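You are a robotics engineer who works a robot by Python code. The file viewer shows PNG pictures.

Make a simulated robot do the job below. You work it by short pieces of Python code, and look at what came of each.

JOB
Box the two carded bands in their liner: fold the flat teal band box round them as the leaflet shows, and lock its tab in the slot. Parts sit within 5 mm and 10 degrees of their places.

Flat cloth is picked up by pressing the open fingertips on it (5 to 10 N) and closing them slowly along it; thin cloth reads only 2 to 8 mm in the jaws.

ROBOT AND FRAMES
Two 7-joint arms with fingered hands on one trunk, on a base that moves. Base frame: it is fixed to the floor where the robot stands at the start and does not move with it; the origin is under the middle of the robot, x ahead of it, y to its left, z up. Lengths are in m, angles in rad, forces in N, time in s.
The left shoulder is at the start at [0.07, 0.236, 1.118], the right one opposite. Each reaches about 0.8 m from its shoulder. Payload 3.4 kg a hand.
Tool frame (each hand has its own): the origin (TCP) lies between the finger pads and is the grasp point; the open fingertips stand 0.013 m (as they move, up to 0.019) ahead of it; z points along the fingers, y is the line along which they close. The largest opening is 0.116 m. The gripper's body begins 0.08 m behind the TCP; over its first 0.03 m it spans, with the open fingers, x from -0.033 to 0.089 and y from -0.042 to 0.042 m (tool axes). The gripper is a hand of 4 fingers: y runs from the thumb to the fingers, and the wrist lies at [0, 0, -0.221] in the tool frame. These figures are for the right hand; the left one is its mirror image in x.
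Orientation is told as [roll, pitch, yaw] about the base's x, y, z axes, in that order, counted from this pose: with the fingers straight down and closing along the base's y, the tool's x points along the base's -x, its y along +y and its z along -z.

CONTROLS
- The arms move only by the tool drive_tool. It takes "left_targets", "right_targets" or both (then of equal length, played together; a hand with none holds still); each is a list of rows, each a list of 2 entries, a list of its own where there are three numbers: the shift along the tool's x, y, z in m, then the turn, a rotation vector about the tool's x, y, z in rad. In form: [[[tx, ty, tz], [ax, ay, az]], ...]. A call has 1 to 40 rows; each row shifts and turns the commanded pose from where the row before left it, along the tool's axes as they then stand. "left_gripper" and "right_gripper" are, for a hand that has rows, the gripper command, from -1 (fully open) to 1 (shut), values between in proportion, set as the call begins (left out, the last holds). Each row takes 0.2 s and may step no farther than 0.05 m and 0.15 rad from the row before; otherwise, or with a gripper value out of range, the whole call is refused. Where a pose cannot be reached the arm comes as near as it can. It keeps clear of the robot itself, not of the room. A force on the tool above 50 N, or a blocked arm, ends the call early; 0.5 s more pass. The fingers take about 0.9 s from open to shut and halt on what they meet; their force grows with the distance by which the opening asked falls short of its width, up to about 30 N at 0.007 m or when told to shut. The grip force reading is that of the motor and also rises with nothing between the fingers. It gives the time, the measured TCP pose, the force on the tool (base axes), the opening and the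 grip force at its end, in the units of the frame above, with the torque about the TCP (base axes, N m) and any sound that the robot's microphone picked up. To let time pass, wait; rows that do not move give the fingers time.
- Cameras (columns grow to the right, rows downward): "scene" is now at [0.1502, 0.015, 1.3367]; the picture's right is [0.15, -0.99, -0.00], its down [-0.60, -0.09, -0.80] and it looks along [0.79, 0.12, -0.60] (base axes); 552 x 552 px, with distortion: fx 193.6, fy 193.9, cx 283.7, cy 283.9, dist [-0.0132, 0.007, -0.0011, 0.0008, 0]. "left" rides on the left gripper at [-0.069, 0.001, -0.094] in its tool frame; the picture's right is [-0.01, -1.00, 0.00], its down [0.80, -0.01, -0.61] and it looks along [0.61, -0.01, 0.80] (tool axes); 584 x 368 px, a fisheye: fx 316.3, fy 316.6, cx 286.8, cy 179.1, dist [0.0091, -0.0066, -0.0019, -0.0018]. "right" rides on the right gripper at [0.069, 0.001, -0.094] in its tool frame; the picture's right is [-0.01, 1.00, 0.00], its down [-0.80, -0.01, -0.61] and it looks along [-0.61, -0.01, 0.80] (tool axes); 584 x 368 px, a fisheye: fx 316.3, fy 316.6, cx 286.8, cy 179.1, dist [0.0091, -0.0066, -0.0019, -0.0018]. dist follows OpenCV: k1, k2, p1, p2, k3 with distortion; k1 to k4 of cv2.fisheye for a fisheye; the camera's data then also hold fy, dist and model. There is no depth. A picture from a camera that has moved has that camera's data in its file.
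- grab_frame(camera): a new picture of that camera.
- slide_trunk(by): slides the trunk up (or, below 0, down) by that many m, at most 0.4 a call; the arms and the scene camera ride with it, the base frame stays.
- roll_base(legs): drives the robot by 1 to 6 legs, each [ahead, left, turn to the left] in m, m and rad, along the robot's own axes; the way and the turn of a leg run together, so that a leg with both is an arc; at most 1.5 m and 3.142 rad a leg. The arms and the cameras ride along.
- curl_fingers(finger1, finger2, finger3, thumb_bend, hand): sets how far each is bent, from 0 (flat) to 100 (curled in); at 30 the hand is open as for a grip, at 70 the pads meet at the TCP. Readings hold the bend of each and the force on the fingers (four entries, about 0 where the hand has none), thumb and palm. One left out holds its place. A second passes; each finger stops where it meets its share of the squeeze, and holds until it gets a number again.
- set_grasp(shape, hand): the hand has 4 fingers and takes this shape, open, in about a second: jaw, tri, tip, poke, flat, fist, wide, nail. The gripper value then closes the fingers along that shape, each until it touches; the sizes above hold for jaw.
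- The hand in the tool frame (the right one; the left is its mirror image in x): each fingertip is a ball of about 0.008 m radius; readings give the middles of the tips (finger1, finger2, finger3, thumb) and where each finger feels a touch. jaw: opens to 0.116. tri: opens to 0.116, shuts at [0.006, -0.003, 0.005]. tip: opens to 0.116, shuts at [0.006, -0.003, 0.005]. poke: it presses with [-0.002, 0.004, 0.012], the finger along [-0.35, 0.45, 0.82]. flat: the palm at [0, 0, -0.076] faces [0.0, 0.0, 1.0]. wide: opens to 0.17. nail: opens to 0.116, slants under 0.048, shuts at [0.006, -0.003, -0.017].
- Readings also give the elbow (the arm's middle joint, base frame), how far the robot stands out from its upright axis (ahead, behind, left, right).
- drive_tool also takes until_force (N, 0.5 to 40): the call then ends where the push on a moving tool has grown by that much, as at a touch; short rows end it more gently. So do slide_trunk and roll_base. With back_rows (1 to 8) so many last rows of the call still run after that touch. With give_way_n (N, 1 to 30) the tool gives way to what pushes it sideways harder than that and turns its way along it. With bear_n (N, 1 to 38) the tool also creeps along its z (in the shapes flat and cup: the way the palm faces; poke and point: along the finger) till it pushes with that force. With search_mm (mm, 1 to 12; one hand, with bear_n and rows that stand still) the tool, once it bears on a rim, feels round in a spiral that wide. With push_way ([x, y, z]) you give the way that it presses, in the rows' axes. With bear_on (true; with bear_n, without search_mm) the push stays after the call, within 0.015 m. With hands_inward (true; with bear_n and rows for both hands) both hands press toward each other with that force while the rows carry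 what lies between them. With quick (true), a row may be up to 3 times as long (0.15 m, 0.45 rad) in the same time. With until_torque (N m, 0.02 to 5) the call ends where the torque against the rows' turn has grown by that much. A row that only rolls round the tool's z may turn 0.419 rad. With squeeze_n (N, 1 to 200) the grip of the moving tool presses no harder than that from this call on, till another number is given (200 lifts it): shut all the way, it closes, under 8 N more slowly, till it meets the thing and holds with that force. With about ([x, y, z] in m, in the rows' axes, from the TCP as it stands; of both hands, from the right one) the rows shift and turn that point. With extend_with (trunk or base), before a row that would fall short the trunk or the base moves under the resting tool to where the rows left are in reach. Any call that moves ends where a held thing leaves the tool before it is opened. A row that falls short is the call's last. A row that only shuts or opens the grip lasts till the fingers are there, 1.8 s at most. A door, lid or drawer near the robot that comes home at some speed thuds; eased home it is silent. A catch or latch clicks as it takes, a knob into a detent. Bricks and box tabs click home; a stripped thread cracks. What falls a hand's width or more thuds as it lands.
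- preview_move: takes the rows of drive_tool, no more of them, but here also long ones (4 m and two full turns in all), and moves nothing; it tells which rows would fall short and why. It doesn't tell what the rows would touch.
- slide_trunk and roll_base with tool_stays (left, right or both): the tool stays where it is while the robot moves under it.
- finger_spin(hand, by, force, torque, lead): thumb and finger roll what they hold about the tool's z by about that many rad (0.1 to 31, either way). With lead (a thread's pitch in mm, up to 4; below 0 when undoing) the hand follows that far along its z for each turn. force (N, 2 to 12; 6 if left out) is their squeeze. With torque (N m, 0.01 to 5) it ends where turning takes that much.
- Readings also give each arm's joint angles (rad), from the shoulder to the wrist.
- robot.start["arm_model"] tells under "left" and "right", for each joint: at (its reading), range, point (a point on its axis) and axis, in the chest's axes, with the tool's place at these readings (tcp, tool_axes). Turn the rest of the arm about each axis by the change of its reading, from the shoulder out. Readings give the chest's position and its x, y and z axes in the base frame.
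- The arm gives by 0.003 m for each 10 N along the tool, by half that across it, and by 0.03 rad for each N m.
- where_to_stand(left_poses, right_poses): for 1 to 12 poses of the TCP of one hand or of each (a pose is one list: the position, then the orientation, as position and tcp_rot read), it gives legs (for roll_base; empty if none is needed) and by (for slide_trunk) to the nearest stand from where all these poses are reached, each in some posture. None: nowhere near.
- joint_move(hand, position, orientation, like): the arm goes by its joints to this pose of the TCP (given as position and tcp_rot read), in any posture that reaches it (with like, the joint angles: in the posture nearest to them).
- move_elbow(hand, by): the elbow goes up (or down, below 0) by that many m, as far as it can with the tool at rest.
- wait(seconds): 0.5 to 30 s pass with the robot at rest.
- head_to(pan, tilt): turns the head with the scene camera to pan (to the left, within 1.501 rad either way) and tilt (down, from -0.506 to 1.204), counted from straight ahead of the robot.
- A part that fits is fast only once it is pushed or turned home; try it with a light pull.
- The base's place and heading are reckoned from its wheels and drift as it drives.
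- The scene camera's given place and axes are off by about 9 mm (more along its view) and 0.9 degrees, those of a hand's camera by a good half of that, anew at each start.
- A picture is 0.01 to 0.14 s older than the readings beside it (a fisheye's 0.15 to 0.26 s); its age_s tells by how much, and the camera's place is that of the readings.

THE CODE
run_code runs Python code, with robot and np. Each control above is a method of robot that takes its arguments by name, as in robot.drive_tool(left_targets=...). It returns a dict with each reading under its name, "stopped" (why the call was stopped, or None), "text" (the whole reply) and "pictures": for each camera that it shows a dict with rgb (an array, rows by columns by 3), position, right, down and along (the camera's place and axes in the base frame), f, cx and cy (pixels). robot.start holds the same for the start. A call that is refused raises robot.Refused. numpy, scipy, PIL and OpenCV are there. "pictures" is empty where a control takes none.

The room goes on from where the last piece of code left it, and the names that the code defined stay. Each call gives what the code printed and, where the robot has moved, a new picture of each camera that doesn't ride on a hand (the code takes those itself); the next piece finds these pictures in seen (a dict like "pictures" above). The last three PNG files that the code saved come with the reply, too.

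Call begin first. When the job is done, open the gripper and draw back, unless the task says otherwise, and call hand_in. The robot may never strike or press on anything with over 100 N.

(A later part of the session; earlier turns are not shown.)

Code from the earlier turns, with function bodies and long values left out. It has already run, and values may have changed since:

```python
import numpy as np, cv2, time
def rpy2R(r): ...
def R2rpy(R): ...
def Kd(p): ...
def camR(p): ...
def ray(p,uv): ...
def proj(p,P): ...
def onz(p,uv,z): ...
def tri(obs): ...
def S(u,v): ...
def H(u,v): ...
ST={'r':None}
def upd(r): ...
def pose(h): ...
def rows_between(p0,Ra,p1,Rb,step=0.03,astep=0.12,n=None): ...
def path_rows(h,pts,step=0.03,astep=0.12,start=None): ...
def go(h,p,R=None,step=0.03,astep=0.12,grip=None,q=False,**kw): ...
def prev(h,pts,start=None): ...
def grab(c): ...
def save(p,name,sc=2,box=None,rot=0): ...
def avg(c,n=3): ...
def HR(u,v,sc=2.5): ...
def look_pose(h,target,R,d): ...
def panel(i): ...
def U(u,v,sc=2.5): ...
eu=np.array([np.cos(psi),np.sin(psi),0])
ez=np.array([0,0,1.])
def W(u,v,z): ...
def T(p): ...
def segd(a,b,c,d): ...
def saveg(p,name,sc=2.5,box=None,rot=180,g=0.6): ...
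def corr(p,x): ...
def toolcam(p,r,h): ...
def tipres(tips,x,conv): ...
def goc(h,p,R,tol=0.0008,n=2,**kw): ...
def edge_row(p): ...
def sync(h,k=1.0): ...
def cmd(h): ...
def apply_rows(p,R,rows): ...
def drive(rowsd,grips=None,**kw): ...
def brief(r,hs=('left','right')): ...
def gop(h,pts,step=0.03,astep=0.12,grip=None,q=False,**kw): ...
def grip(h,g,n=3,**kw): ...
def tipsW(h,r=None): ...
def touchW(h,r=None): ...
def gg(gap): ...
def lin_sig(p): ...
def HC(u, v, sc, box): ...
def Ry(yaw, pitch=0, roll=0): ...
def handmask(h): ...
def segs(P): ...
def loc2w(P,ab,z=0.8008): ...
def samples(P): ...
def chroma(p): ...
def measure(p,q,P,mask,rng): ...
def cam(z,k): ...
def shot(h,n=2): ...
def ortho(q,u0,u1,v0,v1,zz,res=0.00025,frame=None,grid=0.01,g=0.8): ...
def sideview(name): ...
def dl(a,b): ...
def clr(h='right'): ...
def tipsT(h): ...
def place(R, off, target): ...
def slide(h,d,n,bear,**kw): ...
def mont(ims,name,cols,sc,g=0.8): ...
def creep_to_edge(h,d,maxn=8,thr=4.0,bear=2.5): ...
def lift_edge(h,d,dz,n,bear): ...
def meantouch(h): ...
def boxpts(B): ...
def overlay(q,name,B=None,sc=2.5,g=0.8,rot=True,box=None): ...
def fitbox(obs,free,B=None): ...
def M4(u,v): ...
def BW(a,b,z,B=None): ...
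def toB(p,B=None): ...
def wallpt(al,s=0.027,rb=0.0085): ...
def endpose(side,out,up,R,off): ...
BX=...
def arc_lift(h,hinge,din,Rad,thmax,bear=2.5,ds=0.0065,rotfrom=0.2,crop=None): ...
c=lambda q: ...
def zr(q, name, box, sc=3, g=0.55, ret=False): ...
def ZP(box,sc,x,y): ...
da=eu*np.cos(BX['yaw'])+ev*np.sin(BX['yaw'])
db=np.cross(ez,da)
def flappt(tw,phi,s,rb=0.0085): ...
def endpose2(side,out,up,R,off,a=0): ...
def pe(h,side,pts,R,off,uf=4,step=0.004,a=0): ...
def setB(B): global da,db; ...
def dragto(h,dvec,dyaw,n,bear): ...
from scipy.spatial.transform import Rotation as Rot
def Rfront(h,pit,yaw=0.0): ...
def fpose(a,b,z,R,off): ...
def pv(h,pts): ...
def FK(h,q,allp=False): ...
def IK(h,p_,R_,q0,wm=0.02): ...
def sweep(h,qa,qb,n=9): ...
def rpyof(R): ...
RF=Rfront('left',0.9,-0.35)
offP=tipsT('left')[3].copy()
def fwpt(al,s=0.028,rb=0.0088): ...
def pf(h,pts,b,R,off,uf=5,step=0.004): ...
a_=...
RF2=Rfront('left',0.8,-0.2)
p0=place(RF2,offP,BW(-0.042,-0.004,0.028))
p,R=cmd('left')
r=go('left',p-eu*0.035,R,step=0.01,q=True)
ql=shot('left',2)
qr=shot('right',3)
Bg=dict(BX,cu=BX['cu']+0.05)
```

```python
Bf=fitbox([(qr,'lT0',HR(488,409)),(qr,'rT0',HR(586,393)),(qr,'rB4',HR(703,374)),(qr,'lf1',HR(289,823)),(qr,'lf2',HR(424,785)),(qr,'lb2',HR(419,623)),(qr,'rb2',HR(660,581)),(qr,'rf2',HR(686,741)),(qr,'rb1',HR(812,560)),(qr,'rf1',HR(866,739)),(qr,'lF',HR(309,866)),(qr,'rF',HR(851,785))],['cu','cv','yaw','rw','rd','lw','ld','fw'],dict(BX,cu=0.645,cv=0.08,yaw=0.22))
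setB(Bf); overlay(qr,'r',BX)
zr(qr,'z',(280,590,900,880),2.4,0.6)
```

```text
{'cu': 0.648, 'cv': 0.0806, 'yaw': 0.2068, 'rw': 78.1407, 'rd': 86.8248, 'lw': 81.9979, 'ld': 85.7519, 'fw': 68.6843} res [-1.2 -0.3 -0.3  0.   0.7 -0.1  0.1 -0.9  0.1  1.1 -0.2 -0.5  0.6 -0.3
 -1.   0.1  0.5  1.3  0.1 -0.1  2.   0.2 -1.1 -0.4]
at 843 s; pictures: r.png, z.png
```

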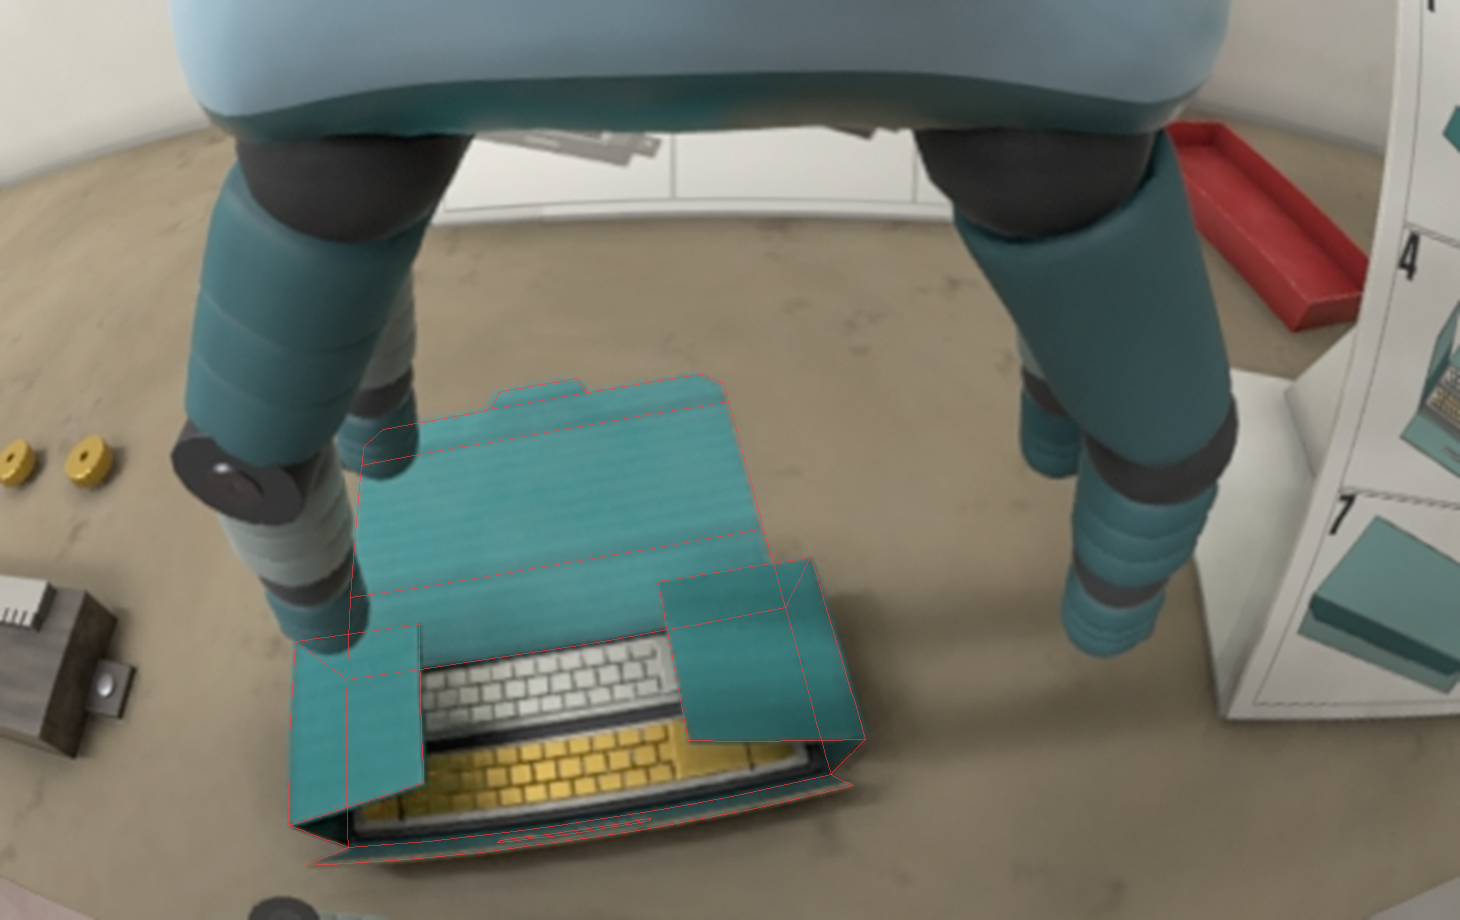

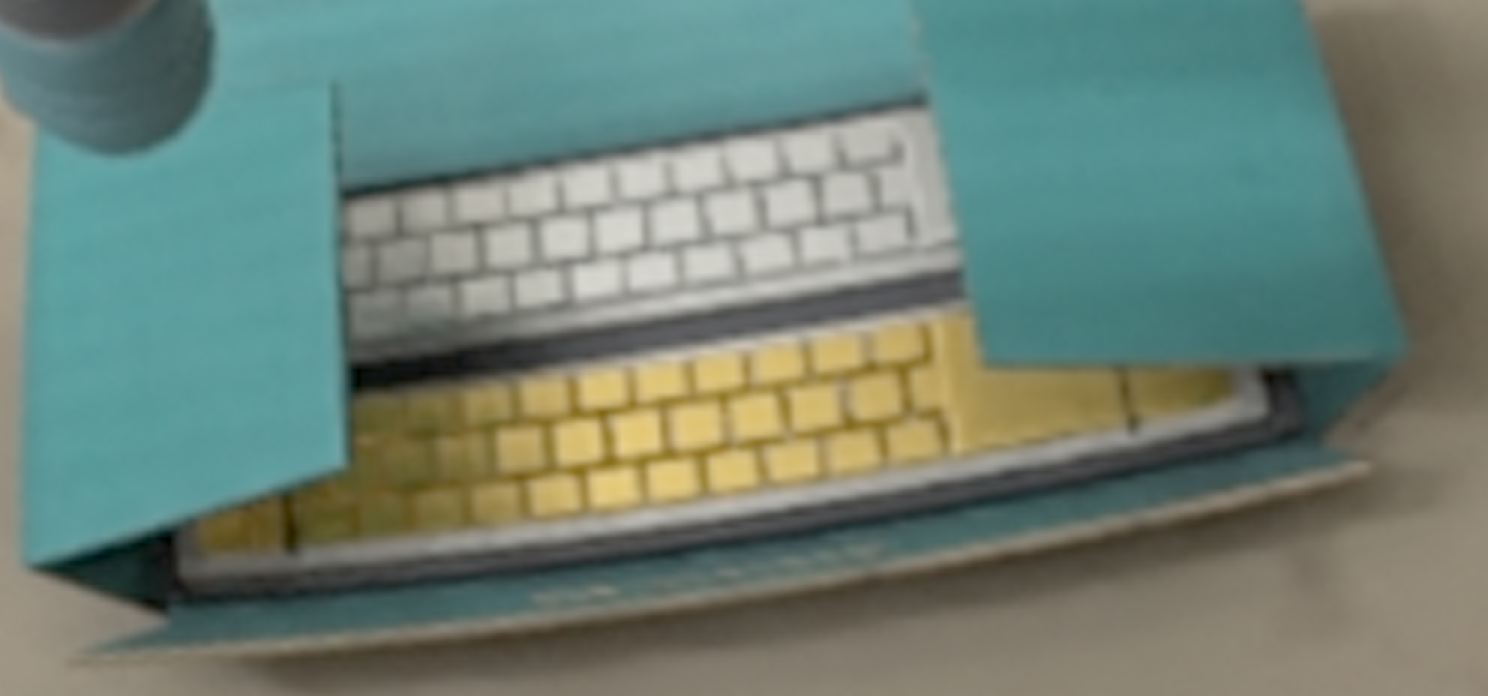

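```python
bx=(280,590,900,880)
print('back top',[np.round(toB(onz(qr,ZP(bx,2.4,*p_),0.8085))[:2],4).tolist() for p_ in [(360,188),(640,142),(915,97)]])
print('front bottom',[np.round(toB(onz(qr,ZP(bx,2.4,*p_),0.8015))[:2],4).tolist() for p_ in [(200,601),(700,550),(1280,440)]])
RF2=Rfront('left',0.8,-0.35)
r=go('left',*fpose(-0.066,0.062,0.028,RF2,offP),step=0.02,q=True)
p0=place(RF2,offP,BW(-0.044,0.062,0.028))
r=gop('left',[(p0,RF2),(p0+eu*0.022,RF2)],step=0.004,until_force=4)
p,R=cmd('left'); r=go('left',p-eu*0.03,R,step=0.01,q=True)
qr=shot('right',3); Bg=dict(BX,cu=BX['cu']+0.008,yaw=0.0)
overlay(qr,'r',Bg)
```

```text
back top [[0.0281, 0.0463], [0.0287, 0.0032], [0.0284, -0.0374]]
front bottom [[-0.03, 0.0766], [-0.0306, 0.0028], [-0.0304, -0.0772]]
left uvz [0.6091, 0.1335, 0.8324] rpy [-0.003, 0.801, 2.837] F [-0.2, 0.0, 0.2] gap 0.0 ff [0.0, 0.1, 0.1, 0.1, 0.4, 0.0]
at 849 s; pictures: scene, r.png
```

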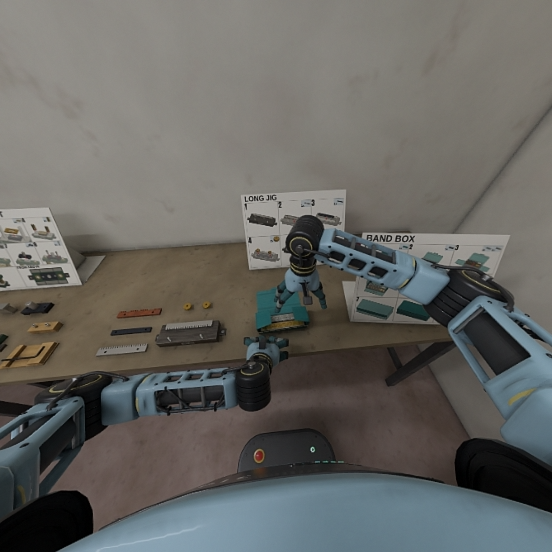

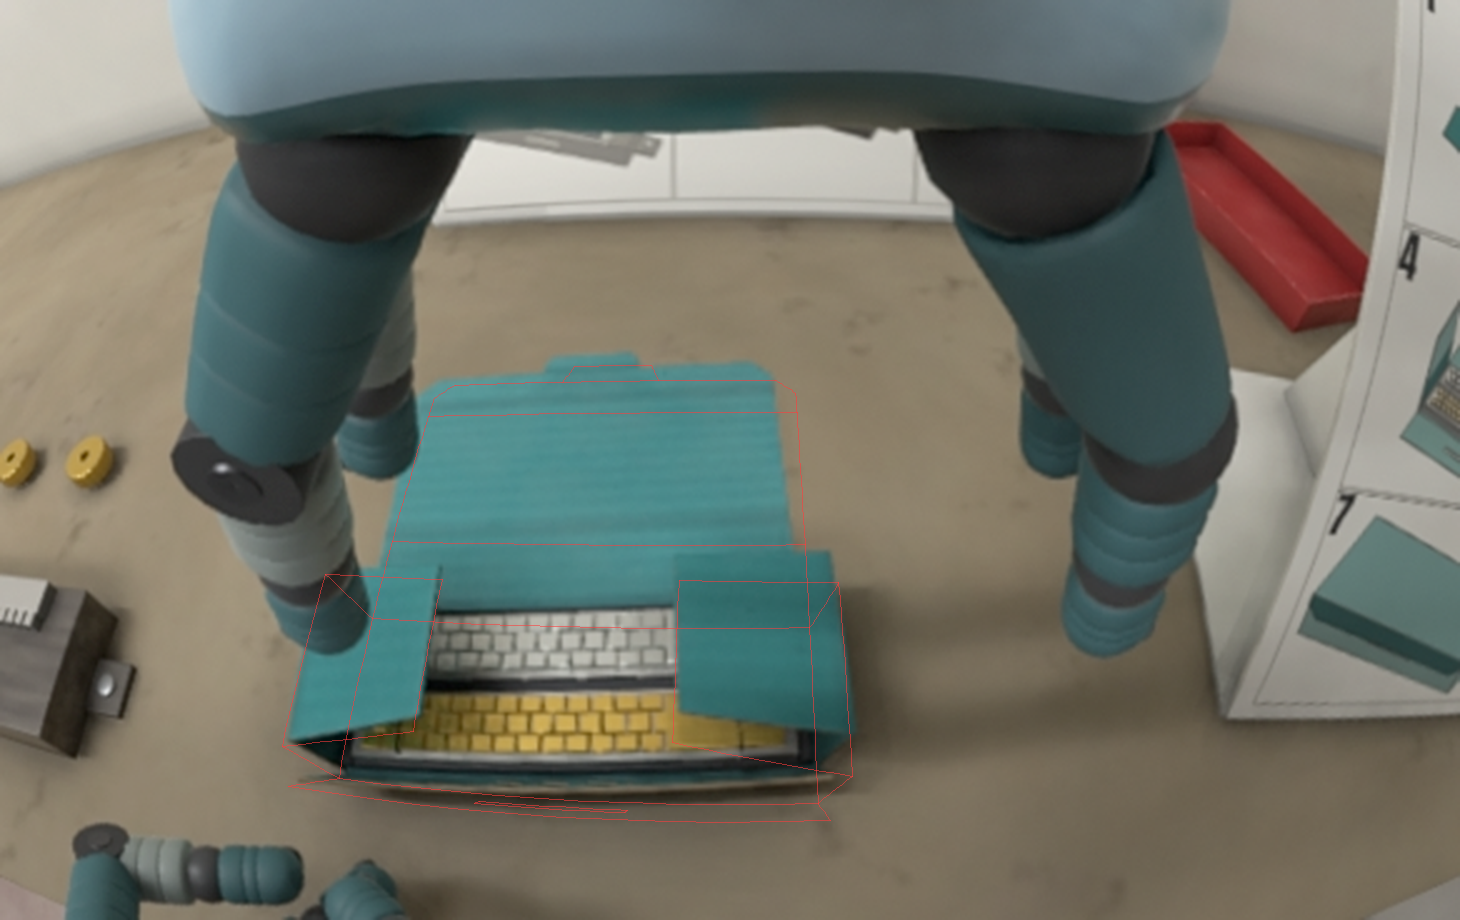

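```python
Bf=fitbox([(qr,'lT0',HR(544,372)),(qr,'rT0',HR(640,367)),(qr,'rB4',HR(755,363)),(qr,'lf1',HR(289,738)),(qr,'lf2',HR(419,714)),(qr,'lb2',HR(441,565)),(qr,'rb2',HR(674,556)),(qr,'rf2',HR(678,709)),(qr,'rb1',HR(830,551)),(qr,'rf1',HR(856,733)),(qr,'lF',HR(298,781)),(qr,'rF',HR(833,778))],['cu','cv','yaw','rw','rd','lw','ld','fw'],dict(BX,cu=0.665,cv=0.08,yaw=0.06))
setB(Bf)
pts=[(W(0.58,0.17,0.88),Rfront('left',0.4,-0.4)),(W(0.62,0.25,0.94),Rfront('left',0.25,-0.5))]
pv('left',pts); r=gop('left',pts)
upd(robot.roll_base(legs=[[0.09,0,0]])); sync('left'); sync('right'); print(ST['r']['robot x, y, heading'],ST['r']['stopped'])
upd(robot.set_grasp(shape='nail',hand='right')); sync('right')
RR0=Ry(BX['yaw'],0,0)
pts=[(BW(0.1775,0,0.10),RR0),(BW(0.1775,0,0.035),RR0),(BW(0.1775,0,-0.008),RR0)]
pv('right',pts)
```

```text
{'cu': 0.6637, 'cv': 0.081, 'yaw': 0.0577, 'rw': 77.3761, 'rd': 89.2887, 'lw': 82.3186, 'ld': 85.3825, 'fw': 68.0609} res [-0.5 -0.4  0.1 -0.1  0.5  0.5  0.4 -0.4 -0.4  0.1  0.1  0.2 -0.2  0.4
 -0.  -0.6 -0.1  0.9  0.2 -0.3  0.9  0.5 -0.8 -0.5]
['every row is in reach']
left uvz [0.6206, 0.251, 0.9407] rpy [0.005, 0.251, 2.538] F [-0.3, 0.2, 0.0] gap 0.0 ff [0.0, 0.0, 0.0, 0.0, 0.1, 0.0]
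[0.2816, 0.0607, -0.165] None
['every row is in reach']
at 854 s; pictures: scene
```

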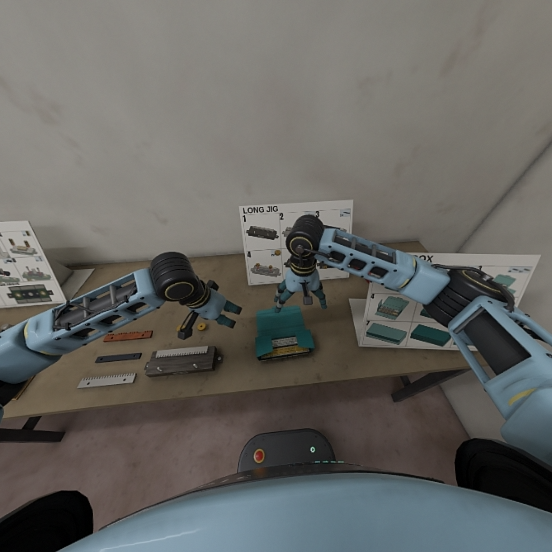

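```python
r=go('right',BW(0.16,0,0.09),RR0,grip=gg(0.047),q=True); clr('right')
qa=shot('right',4)
r=go('right',BW(0.1775,0,0.012),RR0,step=0.015); clr('right'); print(tipsT('right'))
qr=shot('right',4); overlay(qr,'r',BX); overlay(qa,'ra',BX)
```

```text
elbow [ 0.6   -0.125  1.126] wrist [0.823 0.09  1.114] to leaflet: forearm 0.178 hand 0.277 cam 0.262
right uvz [0.8426, 0.0918, 0.8133] rpy [0.0, 0.004, -0.098] F [-0.4, 0.2, -0.1] gap 0.0469 ff [0.0, 0.0, 0.1, 0.0, 0.1, 0.0]
elbow [ 0.588 -0.064  1.107] wrist [0.844 0.092 1.034] to leaflet: forearm 0.198 hand 0.284 cam 0.263
[[ 0.0184  0.0276 -0.0138]
 [-0.0192  0.0278 -0.0146]
 [-0.019  -0.0281 -0.0133]
 [ 0.019  -0.0283 -0.0136]]
at 859 s; pictures: scene, r.png, ra.png
```

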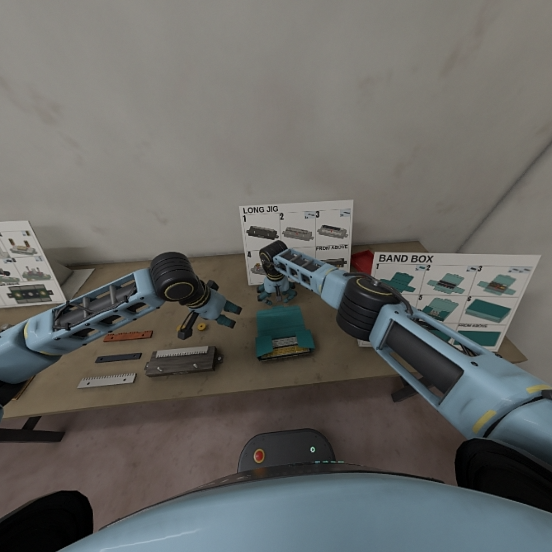

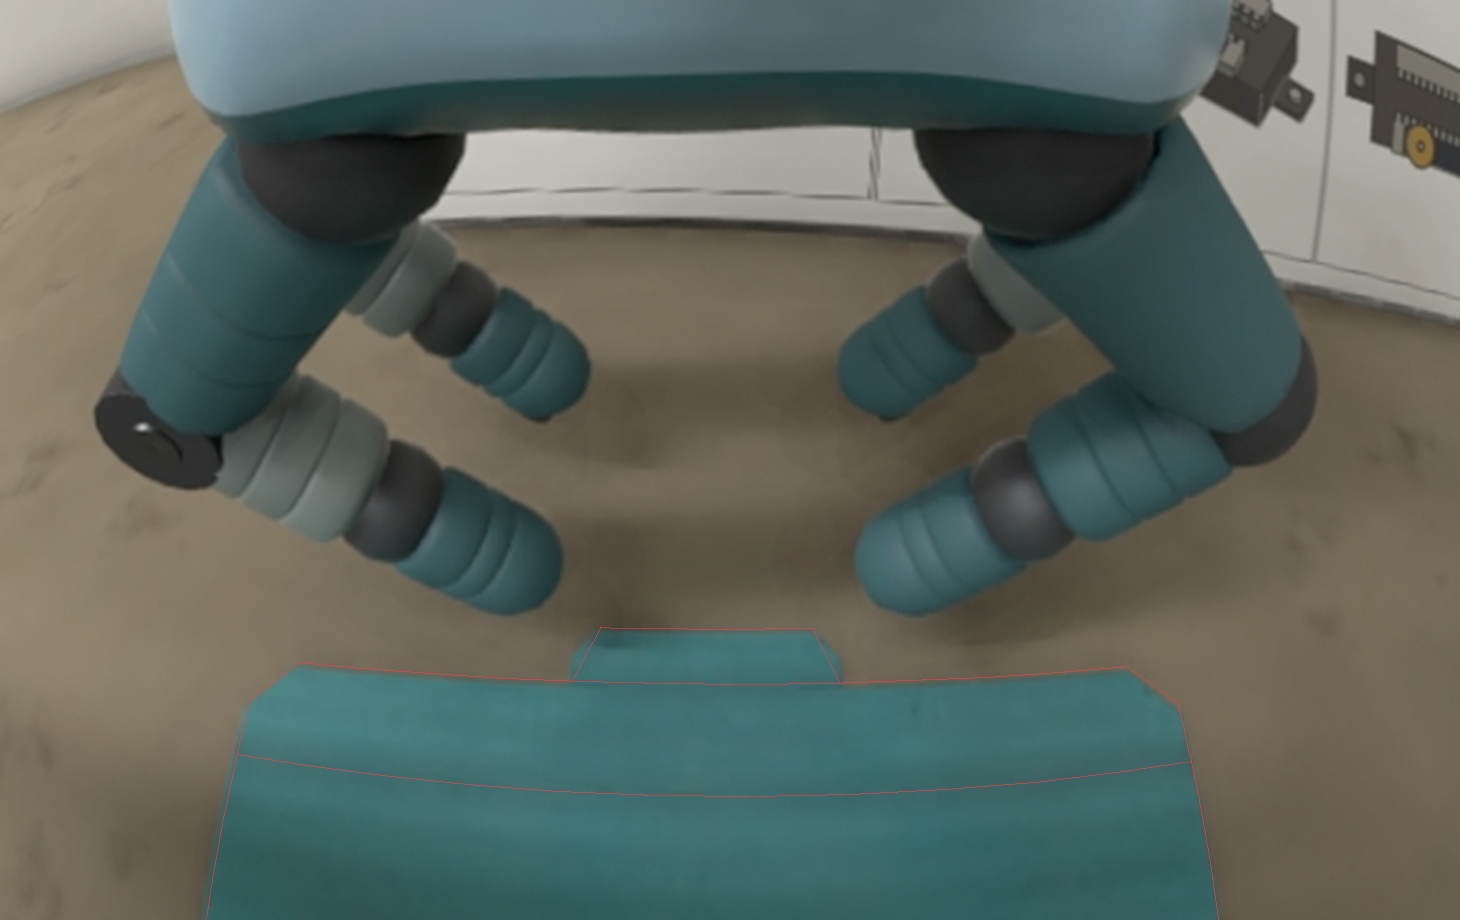

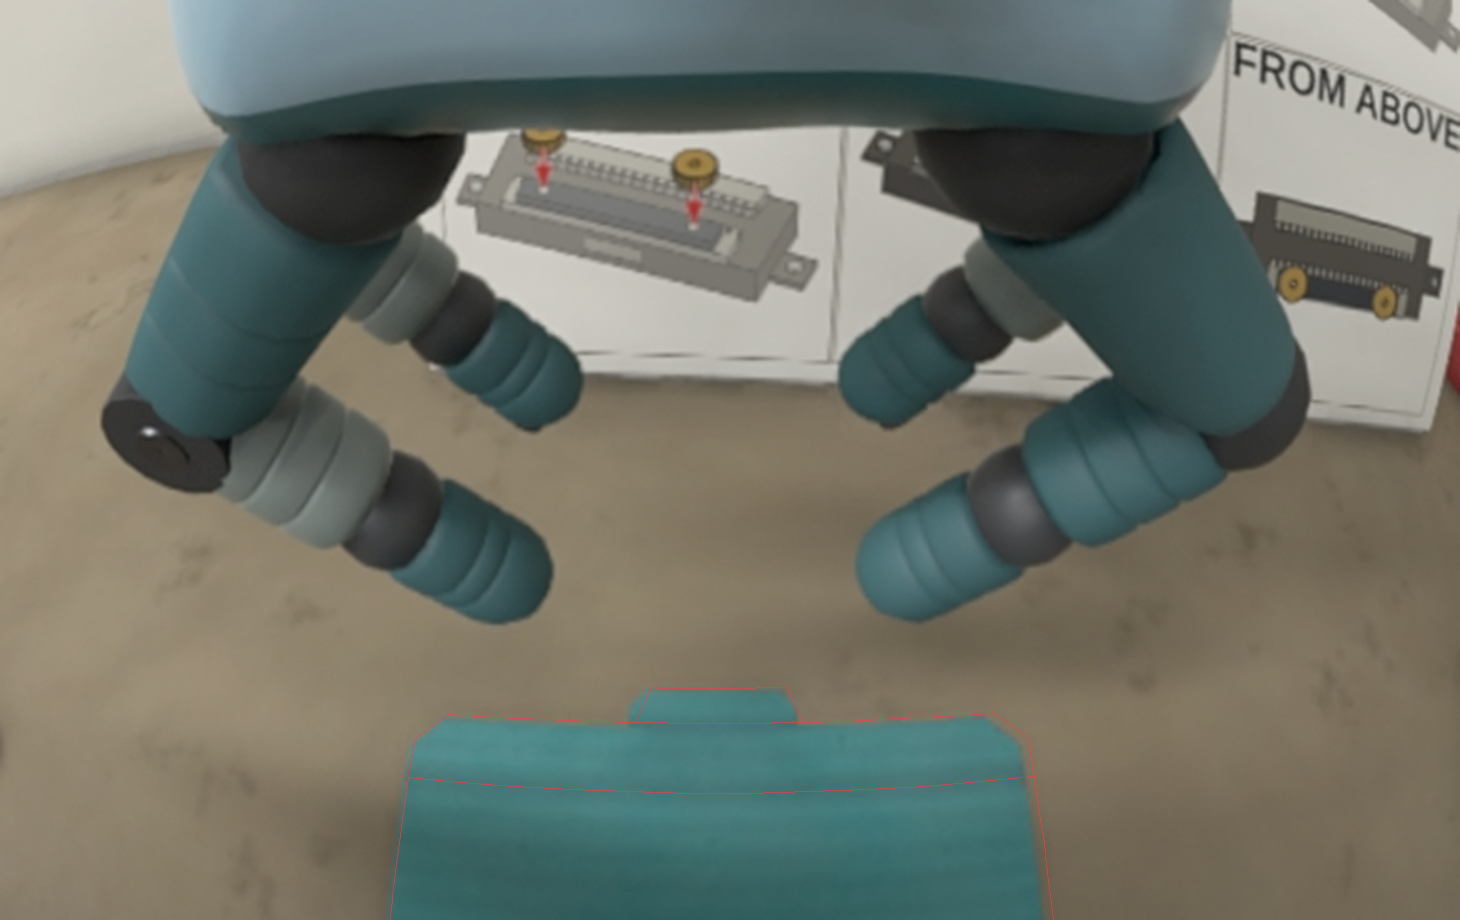

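```python
zr(qr,'z',(500,590,920,830),3.4,0.8)
def Rside(t): return Rot.from_rotvec(-da*t).as_matrix()@Ry(np.pi/2+BX['yaw'],0,0)
print(np.round(Rside(0.6),2))
upd(robot.set_grasp(shape='jaw',hand='left')); sync('left')
pts=[(W(0.73,0.28,0.93),Rside(0.3)),(W(0.735,0.265,0.885),Rside(0.65))]
t=prev('left',pts); print(t[:200])
if 'every row' in t: r=gop('left',pts); print(ST['r']['left_joint angles'],np.round(T(np.array(ST['r']['left_elbow'])),3))
ql=shot('left',2); overlay(ql,'l',BX)
```

```text
[[-0.08 -0.99 -0.06]
 [-0.82  0.1  -0.56]
 [ 0.56  0.   -0.83]]
every row is in reach
left fingertips at the last pose, as now bent (base frame): [[0.707, 0.161, 0.871], [0.704, 0.131, 0.894], [0.826, 0.118, 0.893], [0.831, 0.148, 0.872]]
left uvz [0.7362, 0.2637, 0.8867] rpy [-0.004, 0.65, 1.467] F [-0.5, -0.3, -0.8] gap 0.1146 ff [0.0, 0.0, 0.0, 0.1, 0.1, 0.0]
[0.808, 1.016, -1.051, 1.759, 1.709, -1.087, -2.58] [0.467 0.56  1.1  ]
at 863 s; pictures: scene, z.png, l.png
```

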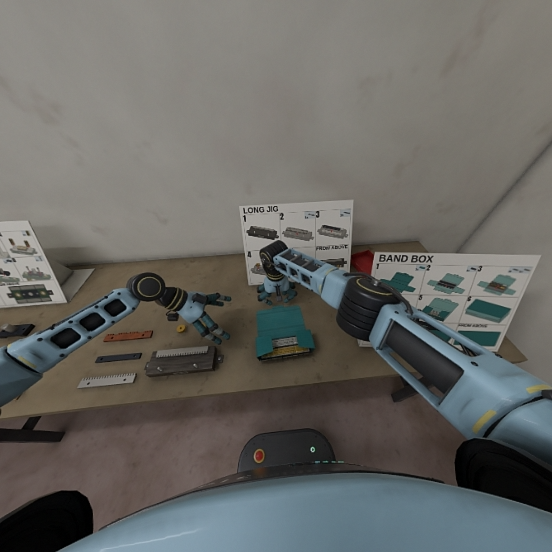

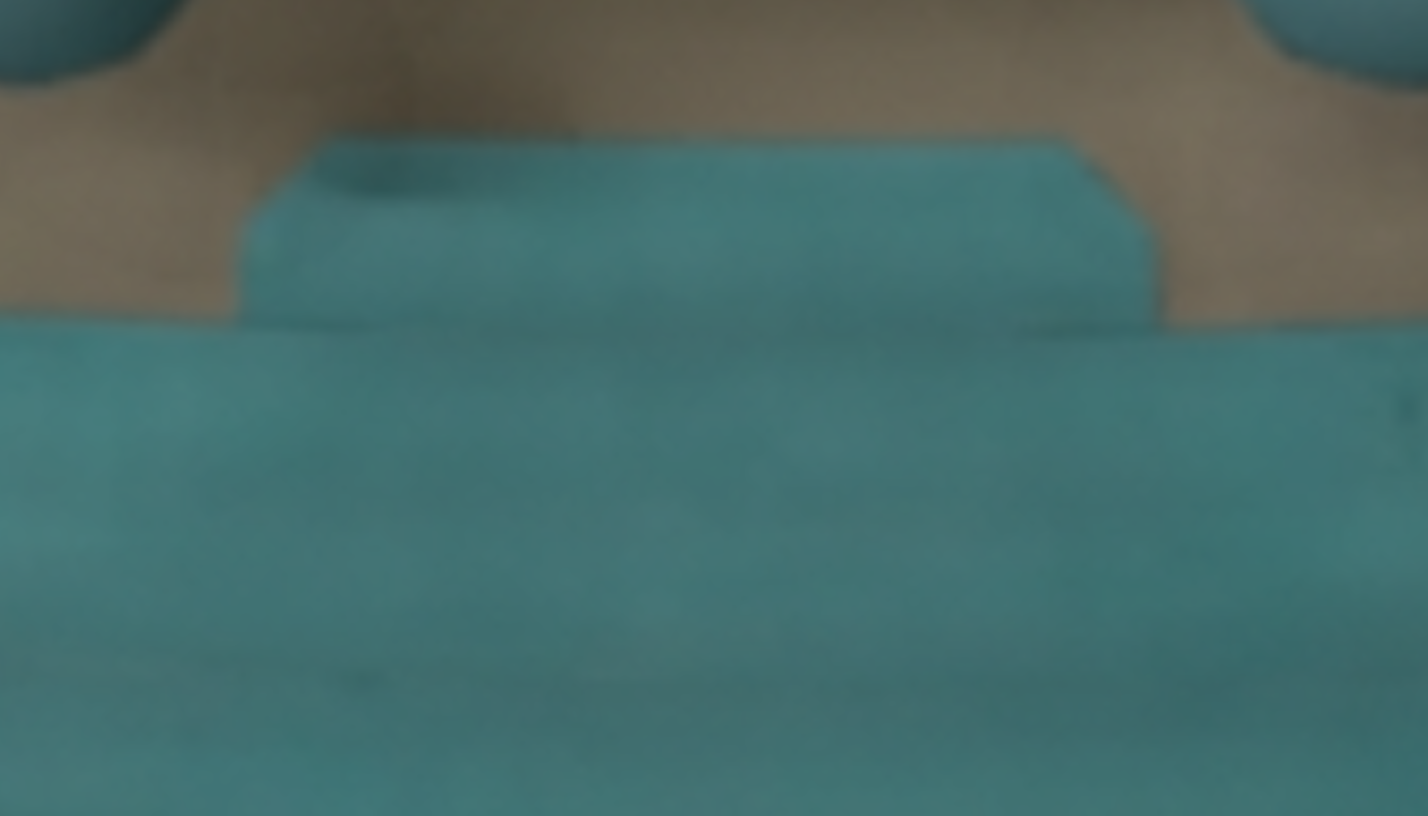

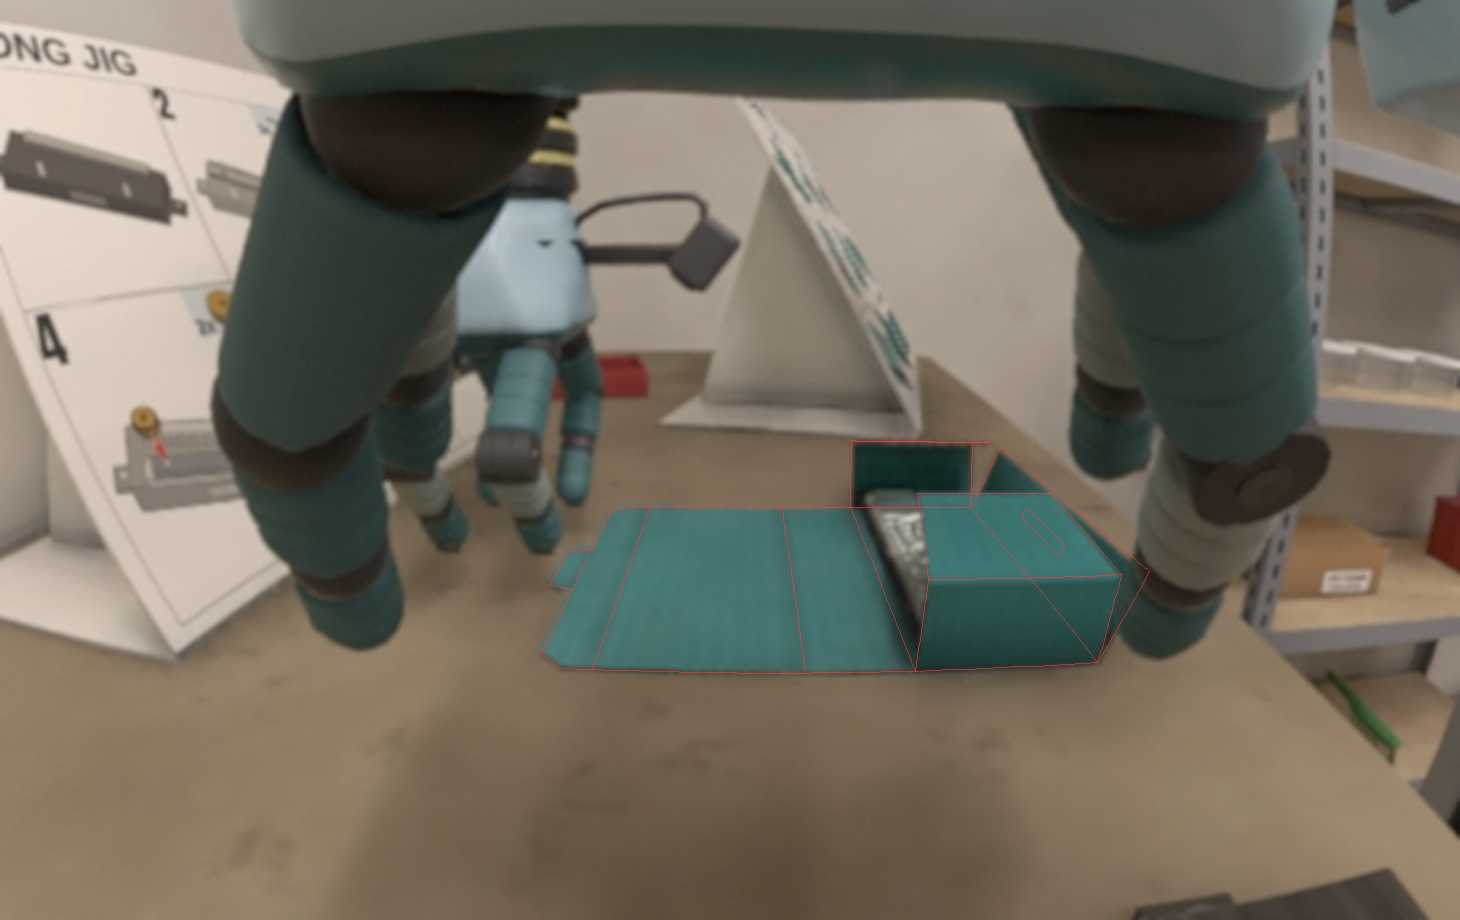

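```python
sync('right')
offT=np.array([0.019,0,-0.0137+0.0085])   # between the front nails' tips
RP=Rfront('right',0.06)
r=go('right',place(RP,offT,BW(0.1595,0,0.005)),RP,step=0.004,q=True)
r=drive({'right':[[[0,0,0.001],[0,0,0]]]*3+[[[0,0,0],[0,0,0]]]*8},bear_n=2.5,push_way=(RP.T@-ez).tolist()); brief(r,('right',))
print([None if x is None else np.round(toB(W(*x)),4).tolist() for x in touchW('right')])
qr=shot('right',3); ql=shot('left',3)
mont([zr(qr,'z',(400,430,1000,730),2.2,0.7,True),zr(ql,'z',(400,440,700,640),3.3,0.7,True)],'m',1,1)
```

```text
right uvz [0.842, 0.0906, 0.7973] rpy [0.0, -0.065, -0.103] F [-0.13, 0.32, 2.66] gap 0.0463 ff [2.6, 0.0, 0.1, 0.1, 0.3, 0.0]
[[0.1552, 0.0271, -0.0002], None, None, None]
Traceback (most recent call last):
  File "code147", line 8, in <module>
    mont([zr(qr,'z',(400,430,1000,730),2.2,0.7,True),zr(ql,'z',(400,440,700,640),3.3,0.7,True)],'m',1,1)
    ~~~~^^^^^^^^^^^^^^^^^^^^^^^^^^^^^^^^^^^^^^^^^^^^^^^^^^^^^^^^^^^^^^^^^^^^^^^^^^^^^^^^^^^^^^^^^^^^^^^^
  File "code75", line 7, in mont
    M=np.vstack([np.hstack(ims[i:i+cols]) for i in range(0,len(ims),cols)])
ValueError: all the input array dimensions except for the concatenation axis must match exactly, but along dimension 1, the array at index 0 has size 1320 and the array at index 1 has size 990
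at 866 s; pictures: scene
```

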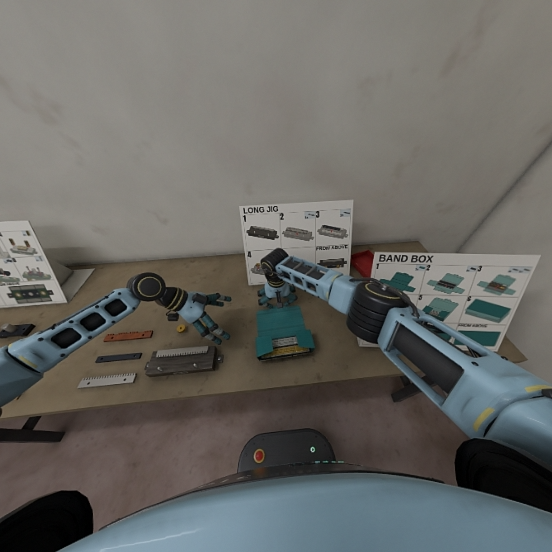

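```python
zr(qr,'z',(400,430,1000,730),2.2,0.7); zr(ql,'z2',(400,440,700,640),4,0.7)
print([np.round(toB(W(*t)),4).tolist() for t in tipsW('right')])
```

```text
[[0.1594, 0.0269, 0.0091], [0.1968, 0.027, 0.0123], [0.1967, -0.0289, 0.011], [0.1587, -0.029, 0.0088]]
at 866 s; pictures: z.png, z2.png
```

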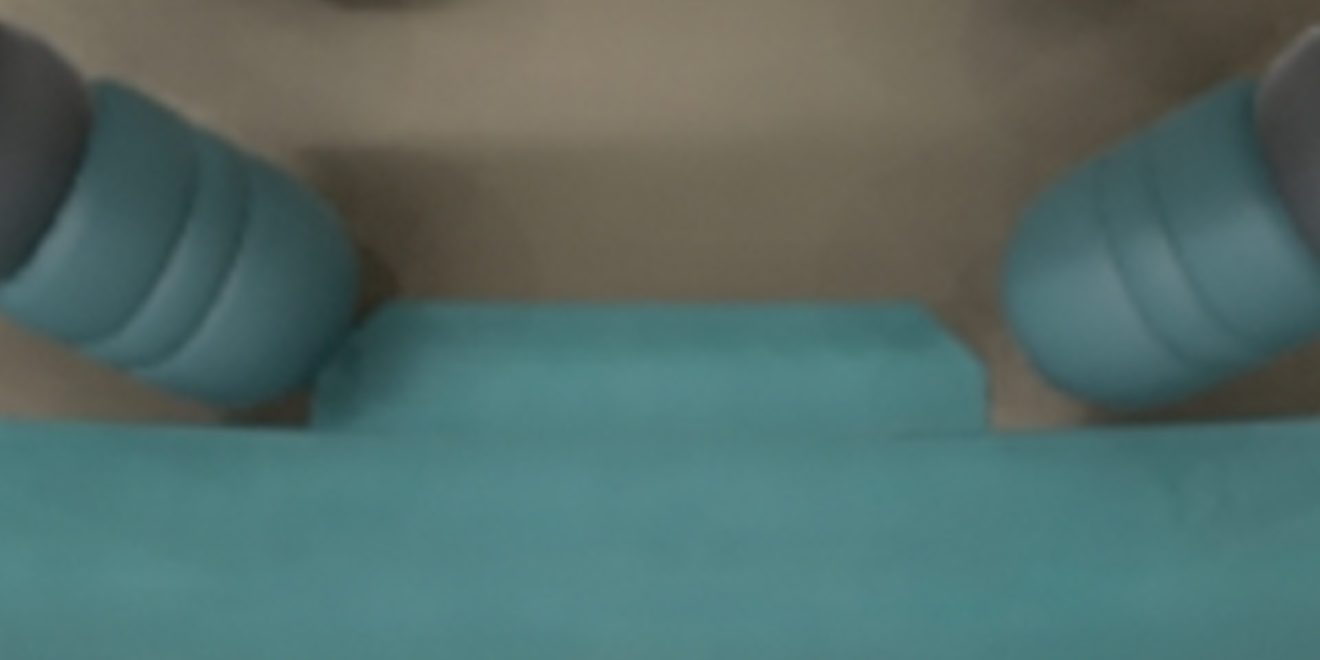

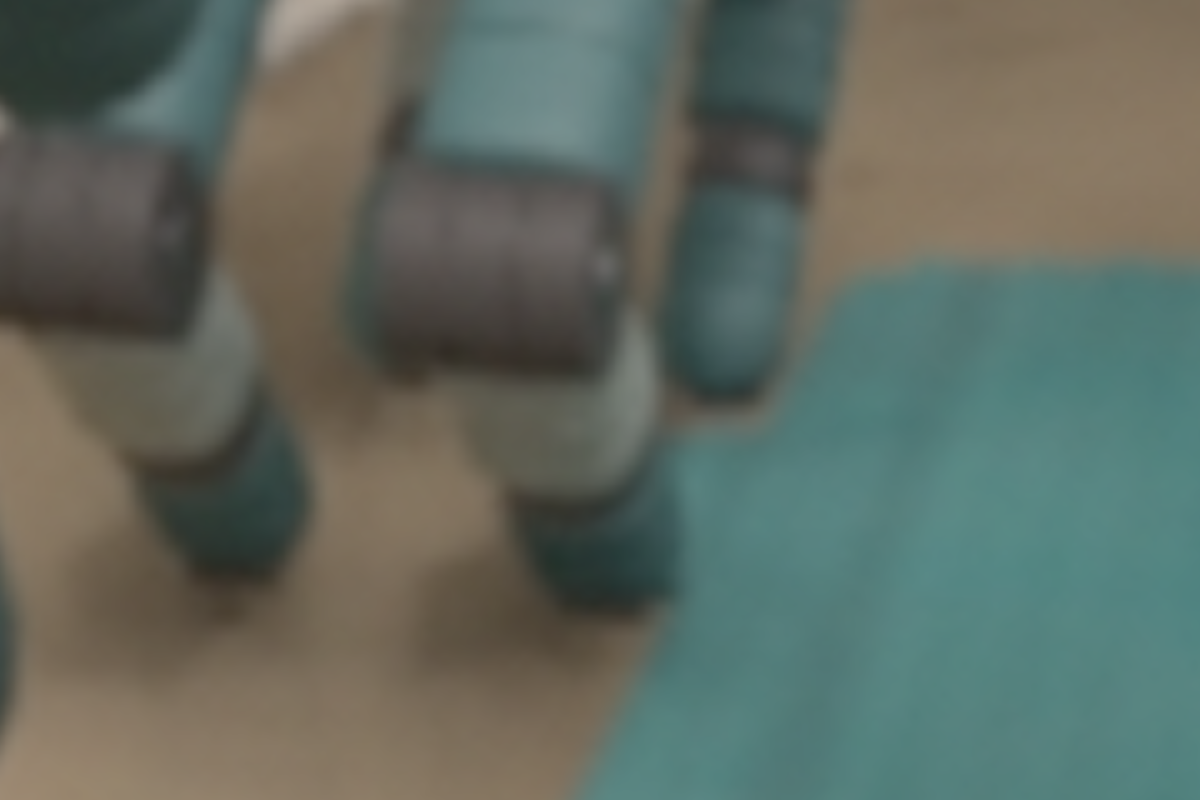

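```python
r=slide('right',-da*0.0011+db*0.0018,3,3); print(r['right_finger forces'])
dn=(cmd('right')[1].T@-ez).tolist()
r=drive({'right':[[[0,0,0],[0,0,0]]]*8},{'right':1},bear_n=3,push_way=dn,squeeze_n=8); brief(r,('right',))
print([None if x is None else np.round(toB(W(*x)),4).tolist() for x in touchW('right')], tipsT('right'), r['right_finger_force'])
sync('right'); p,R=cmd('right')
r=go('right',p+ez*0.014-da*0.0008,R,step=0.003); print([None if x is None else np.round(toB(W(*x)),4).tolist() for x in touchW('right')])
qr=shot('right',2); ql=shot('left',2)
zr(qr,'z',(400,430,1000,730),2.2,0.7); overlay(ql,'l',dict(BX,bw=3.5,lid=2.5,lip=1))
```

```text
[2.3, 0.1, 0.0, 0.0, 0.1, 0.0]
right uvz [0.8403, 0.0917, 0.7944] rpy [-0.004, -0.067, -0.103] F [-0.11, -0.07, 0.04] gap 0.0 ff [0.0, 0.0, 0.0, 0.0, 0.1, 0.1]
[] [[ 0.019   0.0175 -0.0194]
 [-0.0191  0.0055 -0.018 ]
 [-0.0194 -0.0062 -0.018 ]
 [ 0.0193 -0.003  -0.0185]] 7.9
right uvz [0.8388, 0.0921, 0.8089] rpy [-0.003, -0.067, -0.103] F [-0.1, 0.1, -0.6] gap 0.0 ff [0.0, 0.0, 0.0, 0.0, 0.0, 0.0]
[]
at 871 s; pictures: scene, z.png, l.png
```

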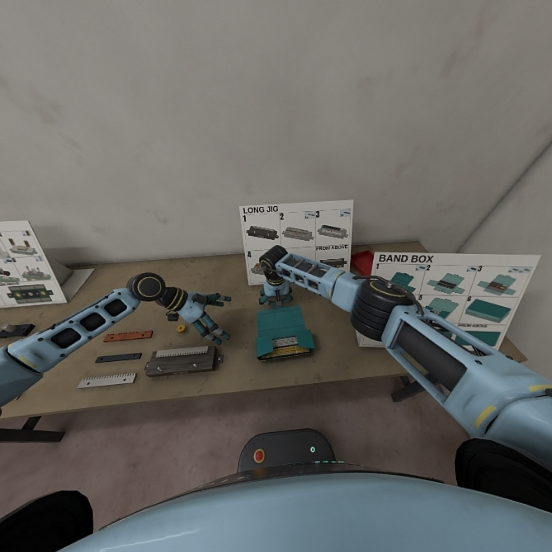

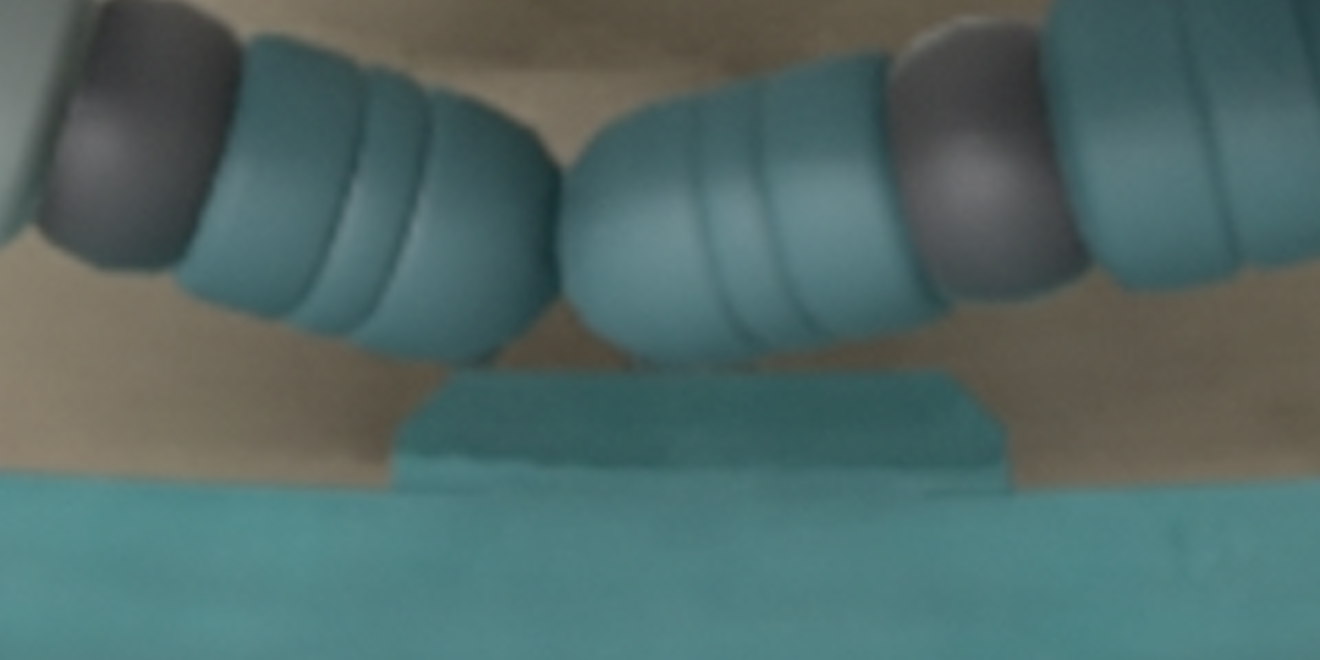

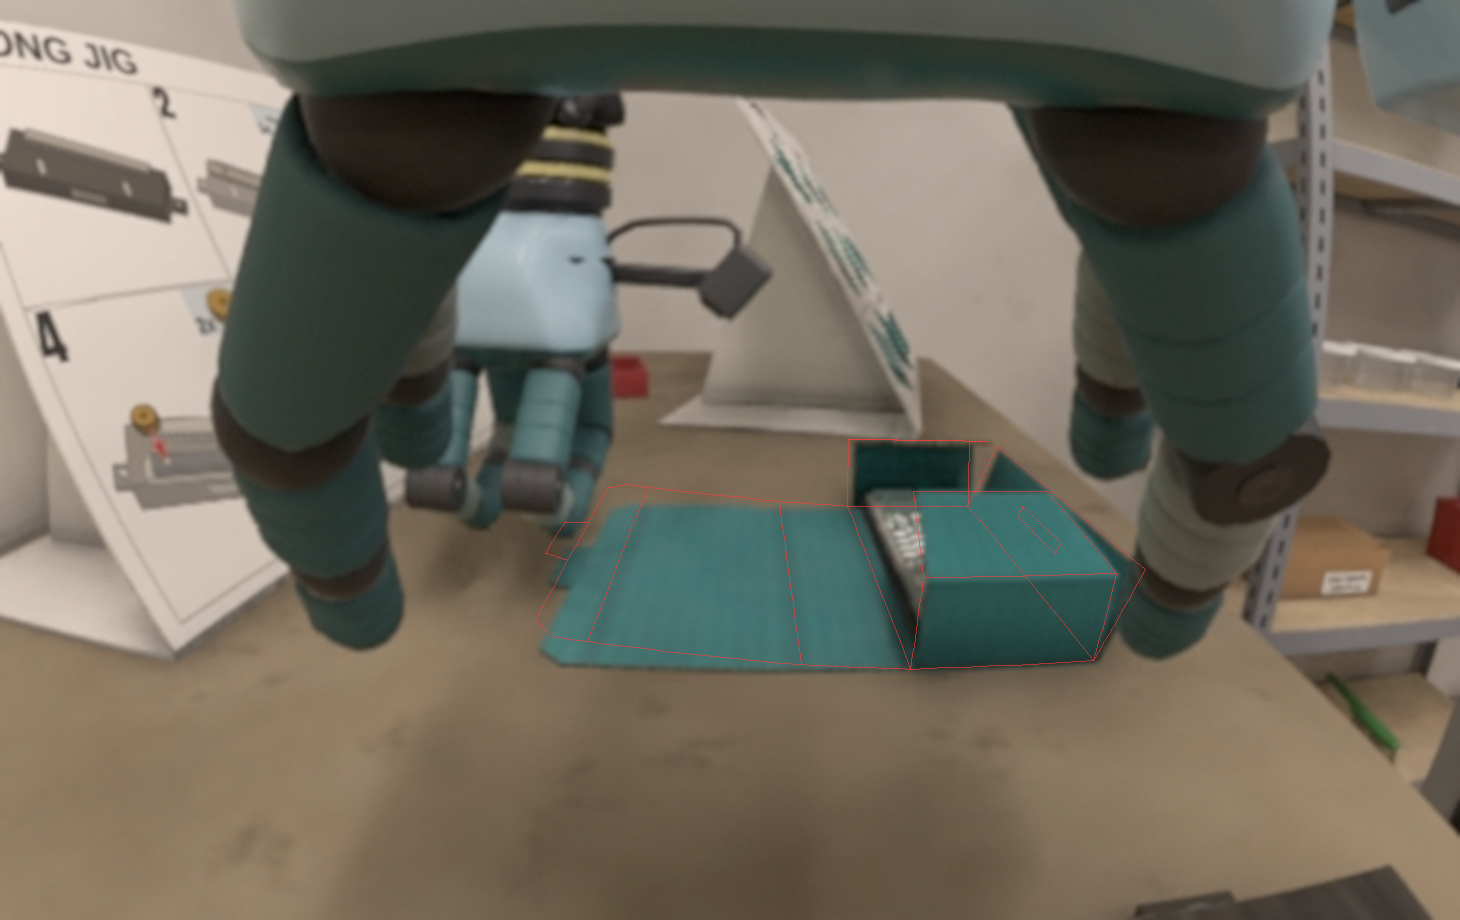

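```python
def tB(h): return [None if x is None else np.round(toB(W(*x)),4).tolist() for x in touchW(h)]
def tipB(h): return np.array([toB(W(*t)) for t in tipsW(h)])
r=drive({'right':[[[0,0,0],[0,0,0]]]*6},{'right':gg(0.046)},squeeze_n=10)
qr=shot('right',3); ql=shot('left',2)
zr(qr,'z',(400,430,1000,730),2.2,0.7)
print(tipsT('right'), r['right_finger_gap'])
```

```text
[[ 0.0183  0.0278 -0.0136]
 [-0.0189  0.0279 -0.0148]
 [-0.0194 -0.0276 -0.0141]
 [ 0.0189 -0.0276 -0.0139]] 0.0458
at 873 s; pictures: scene, z.png
```

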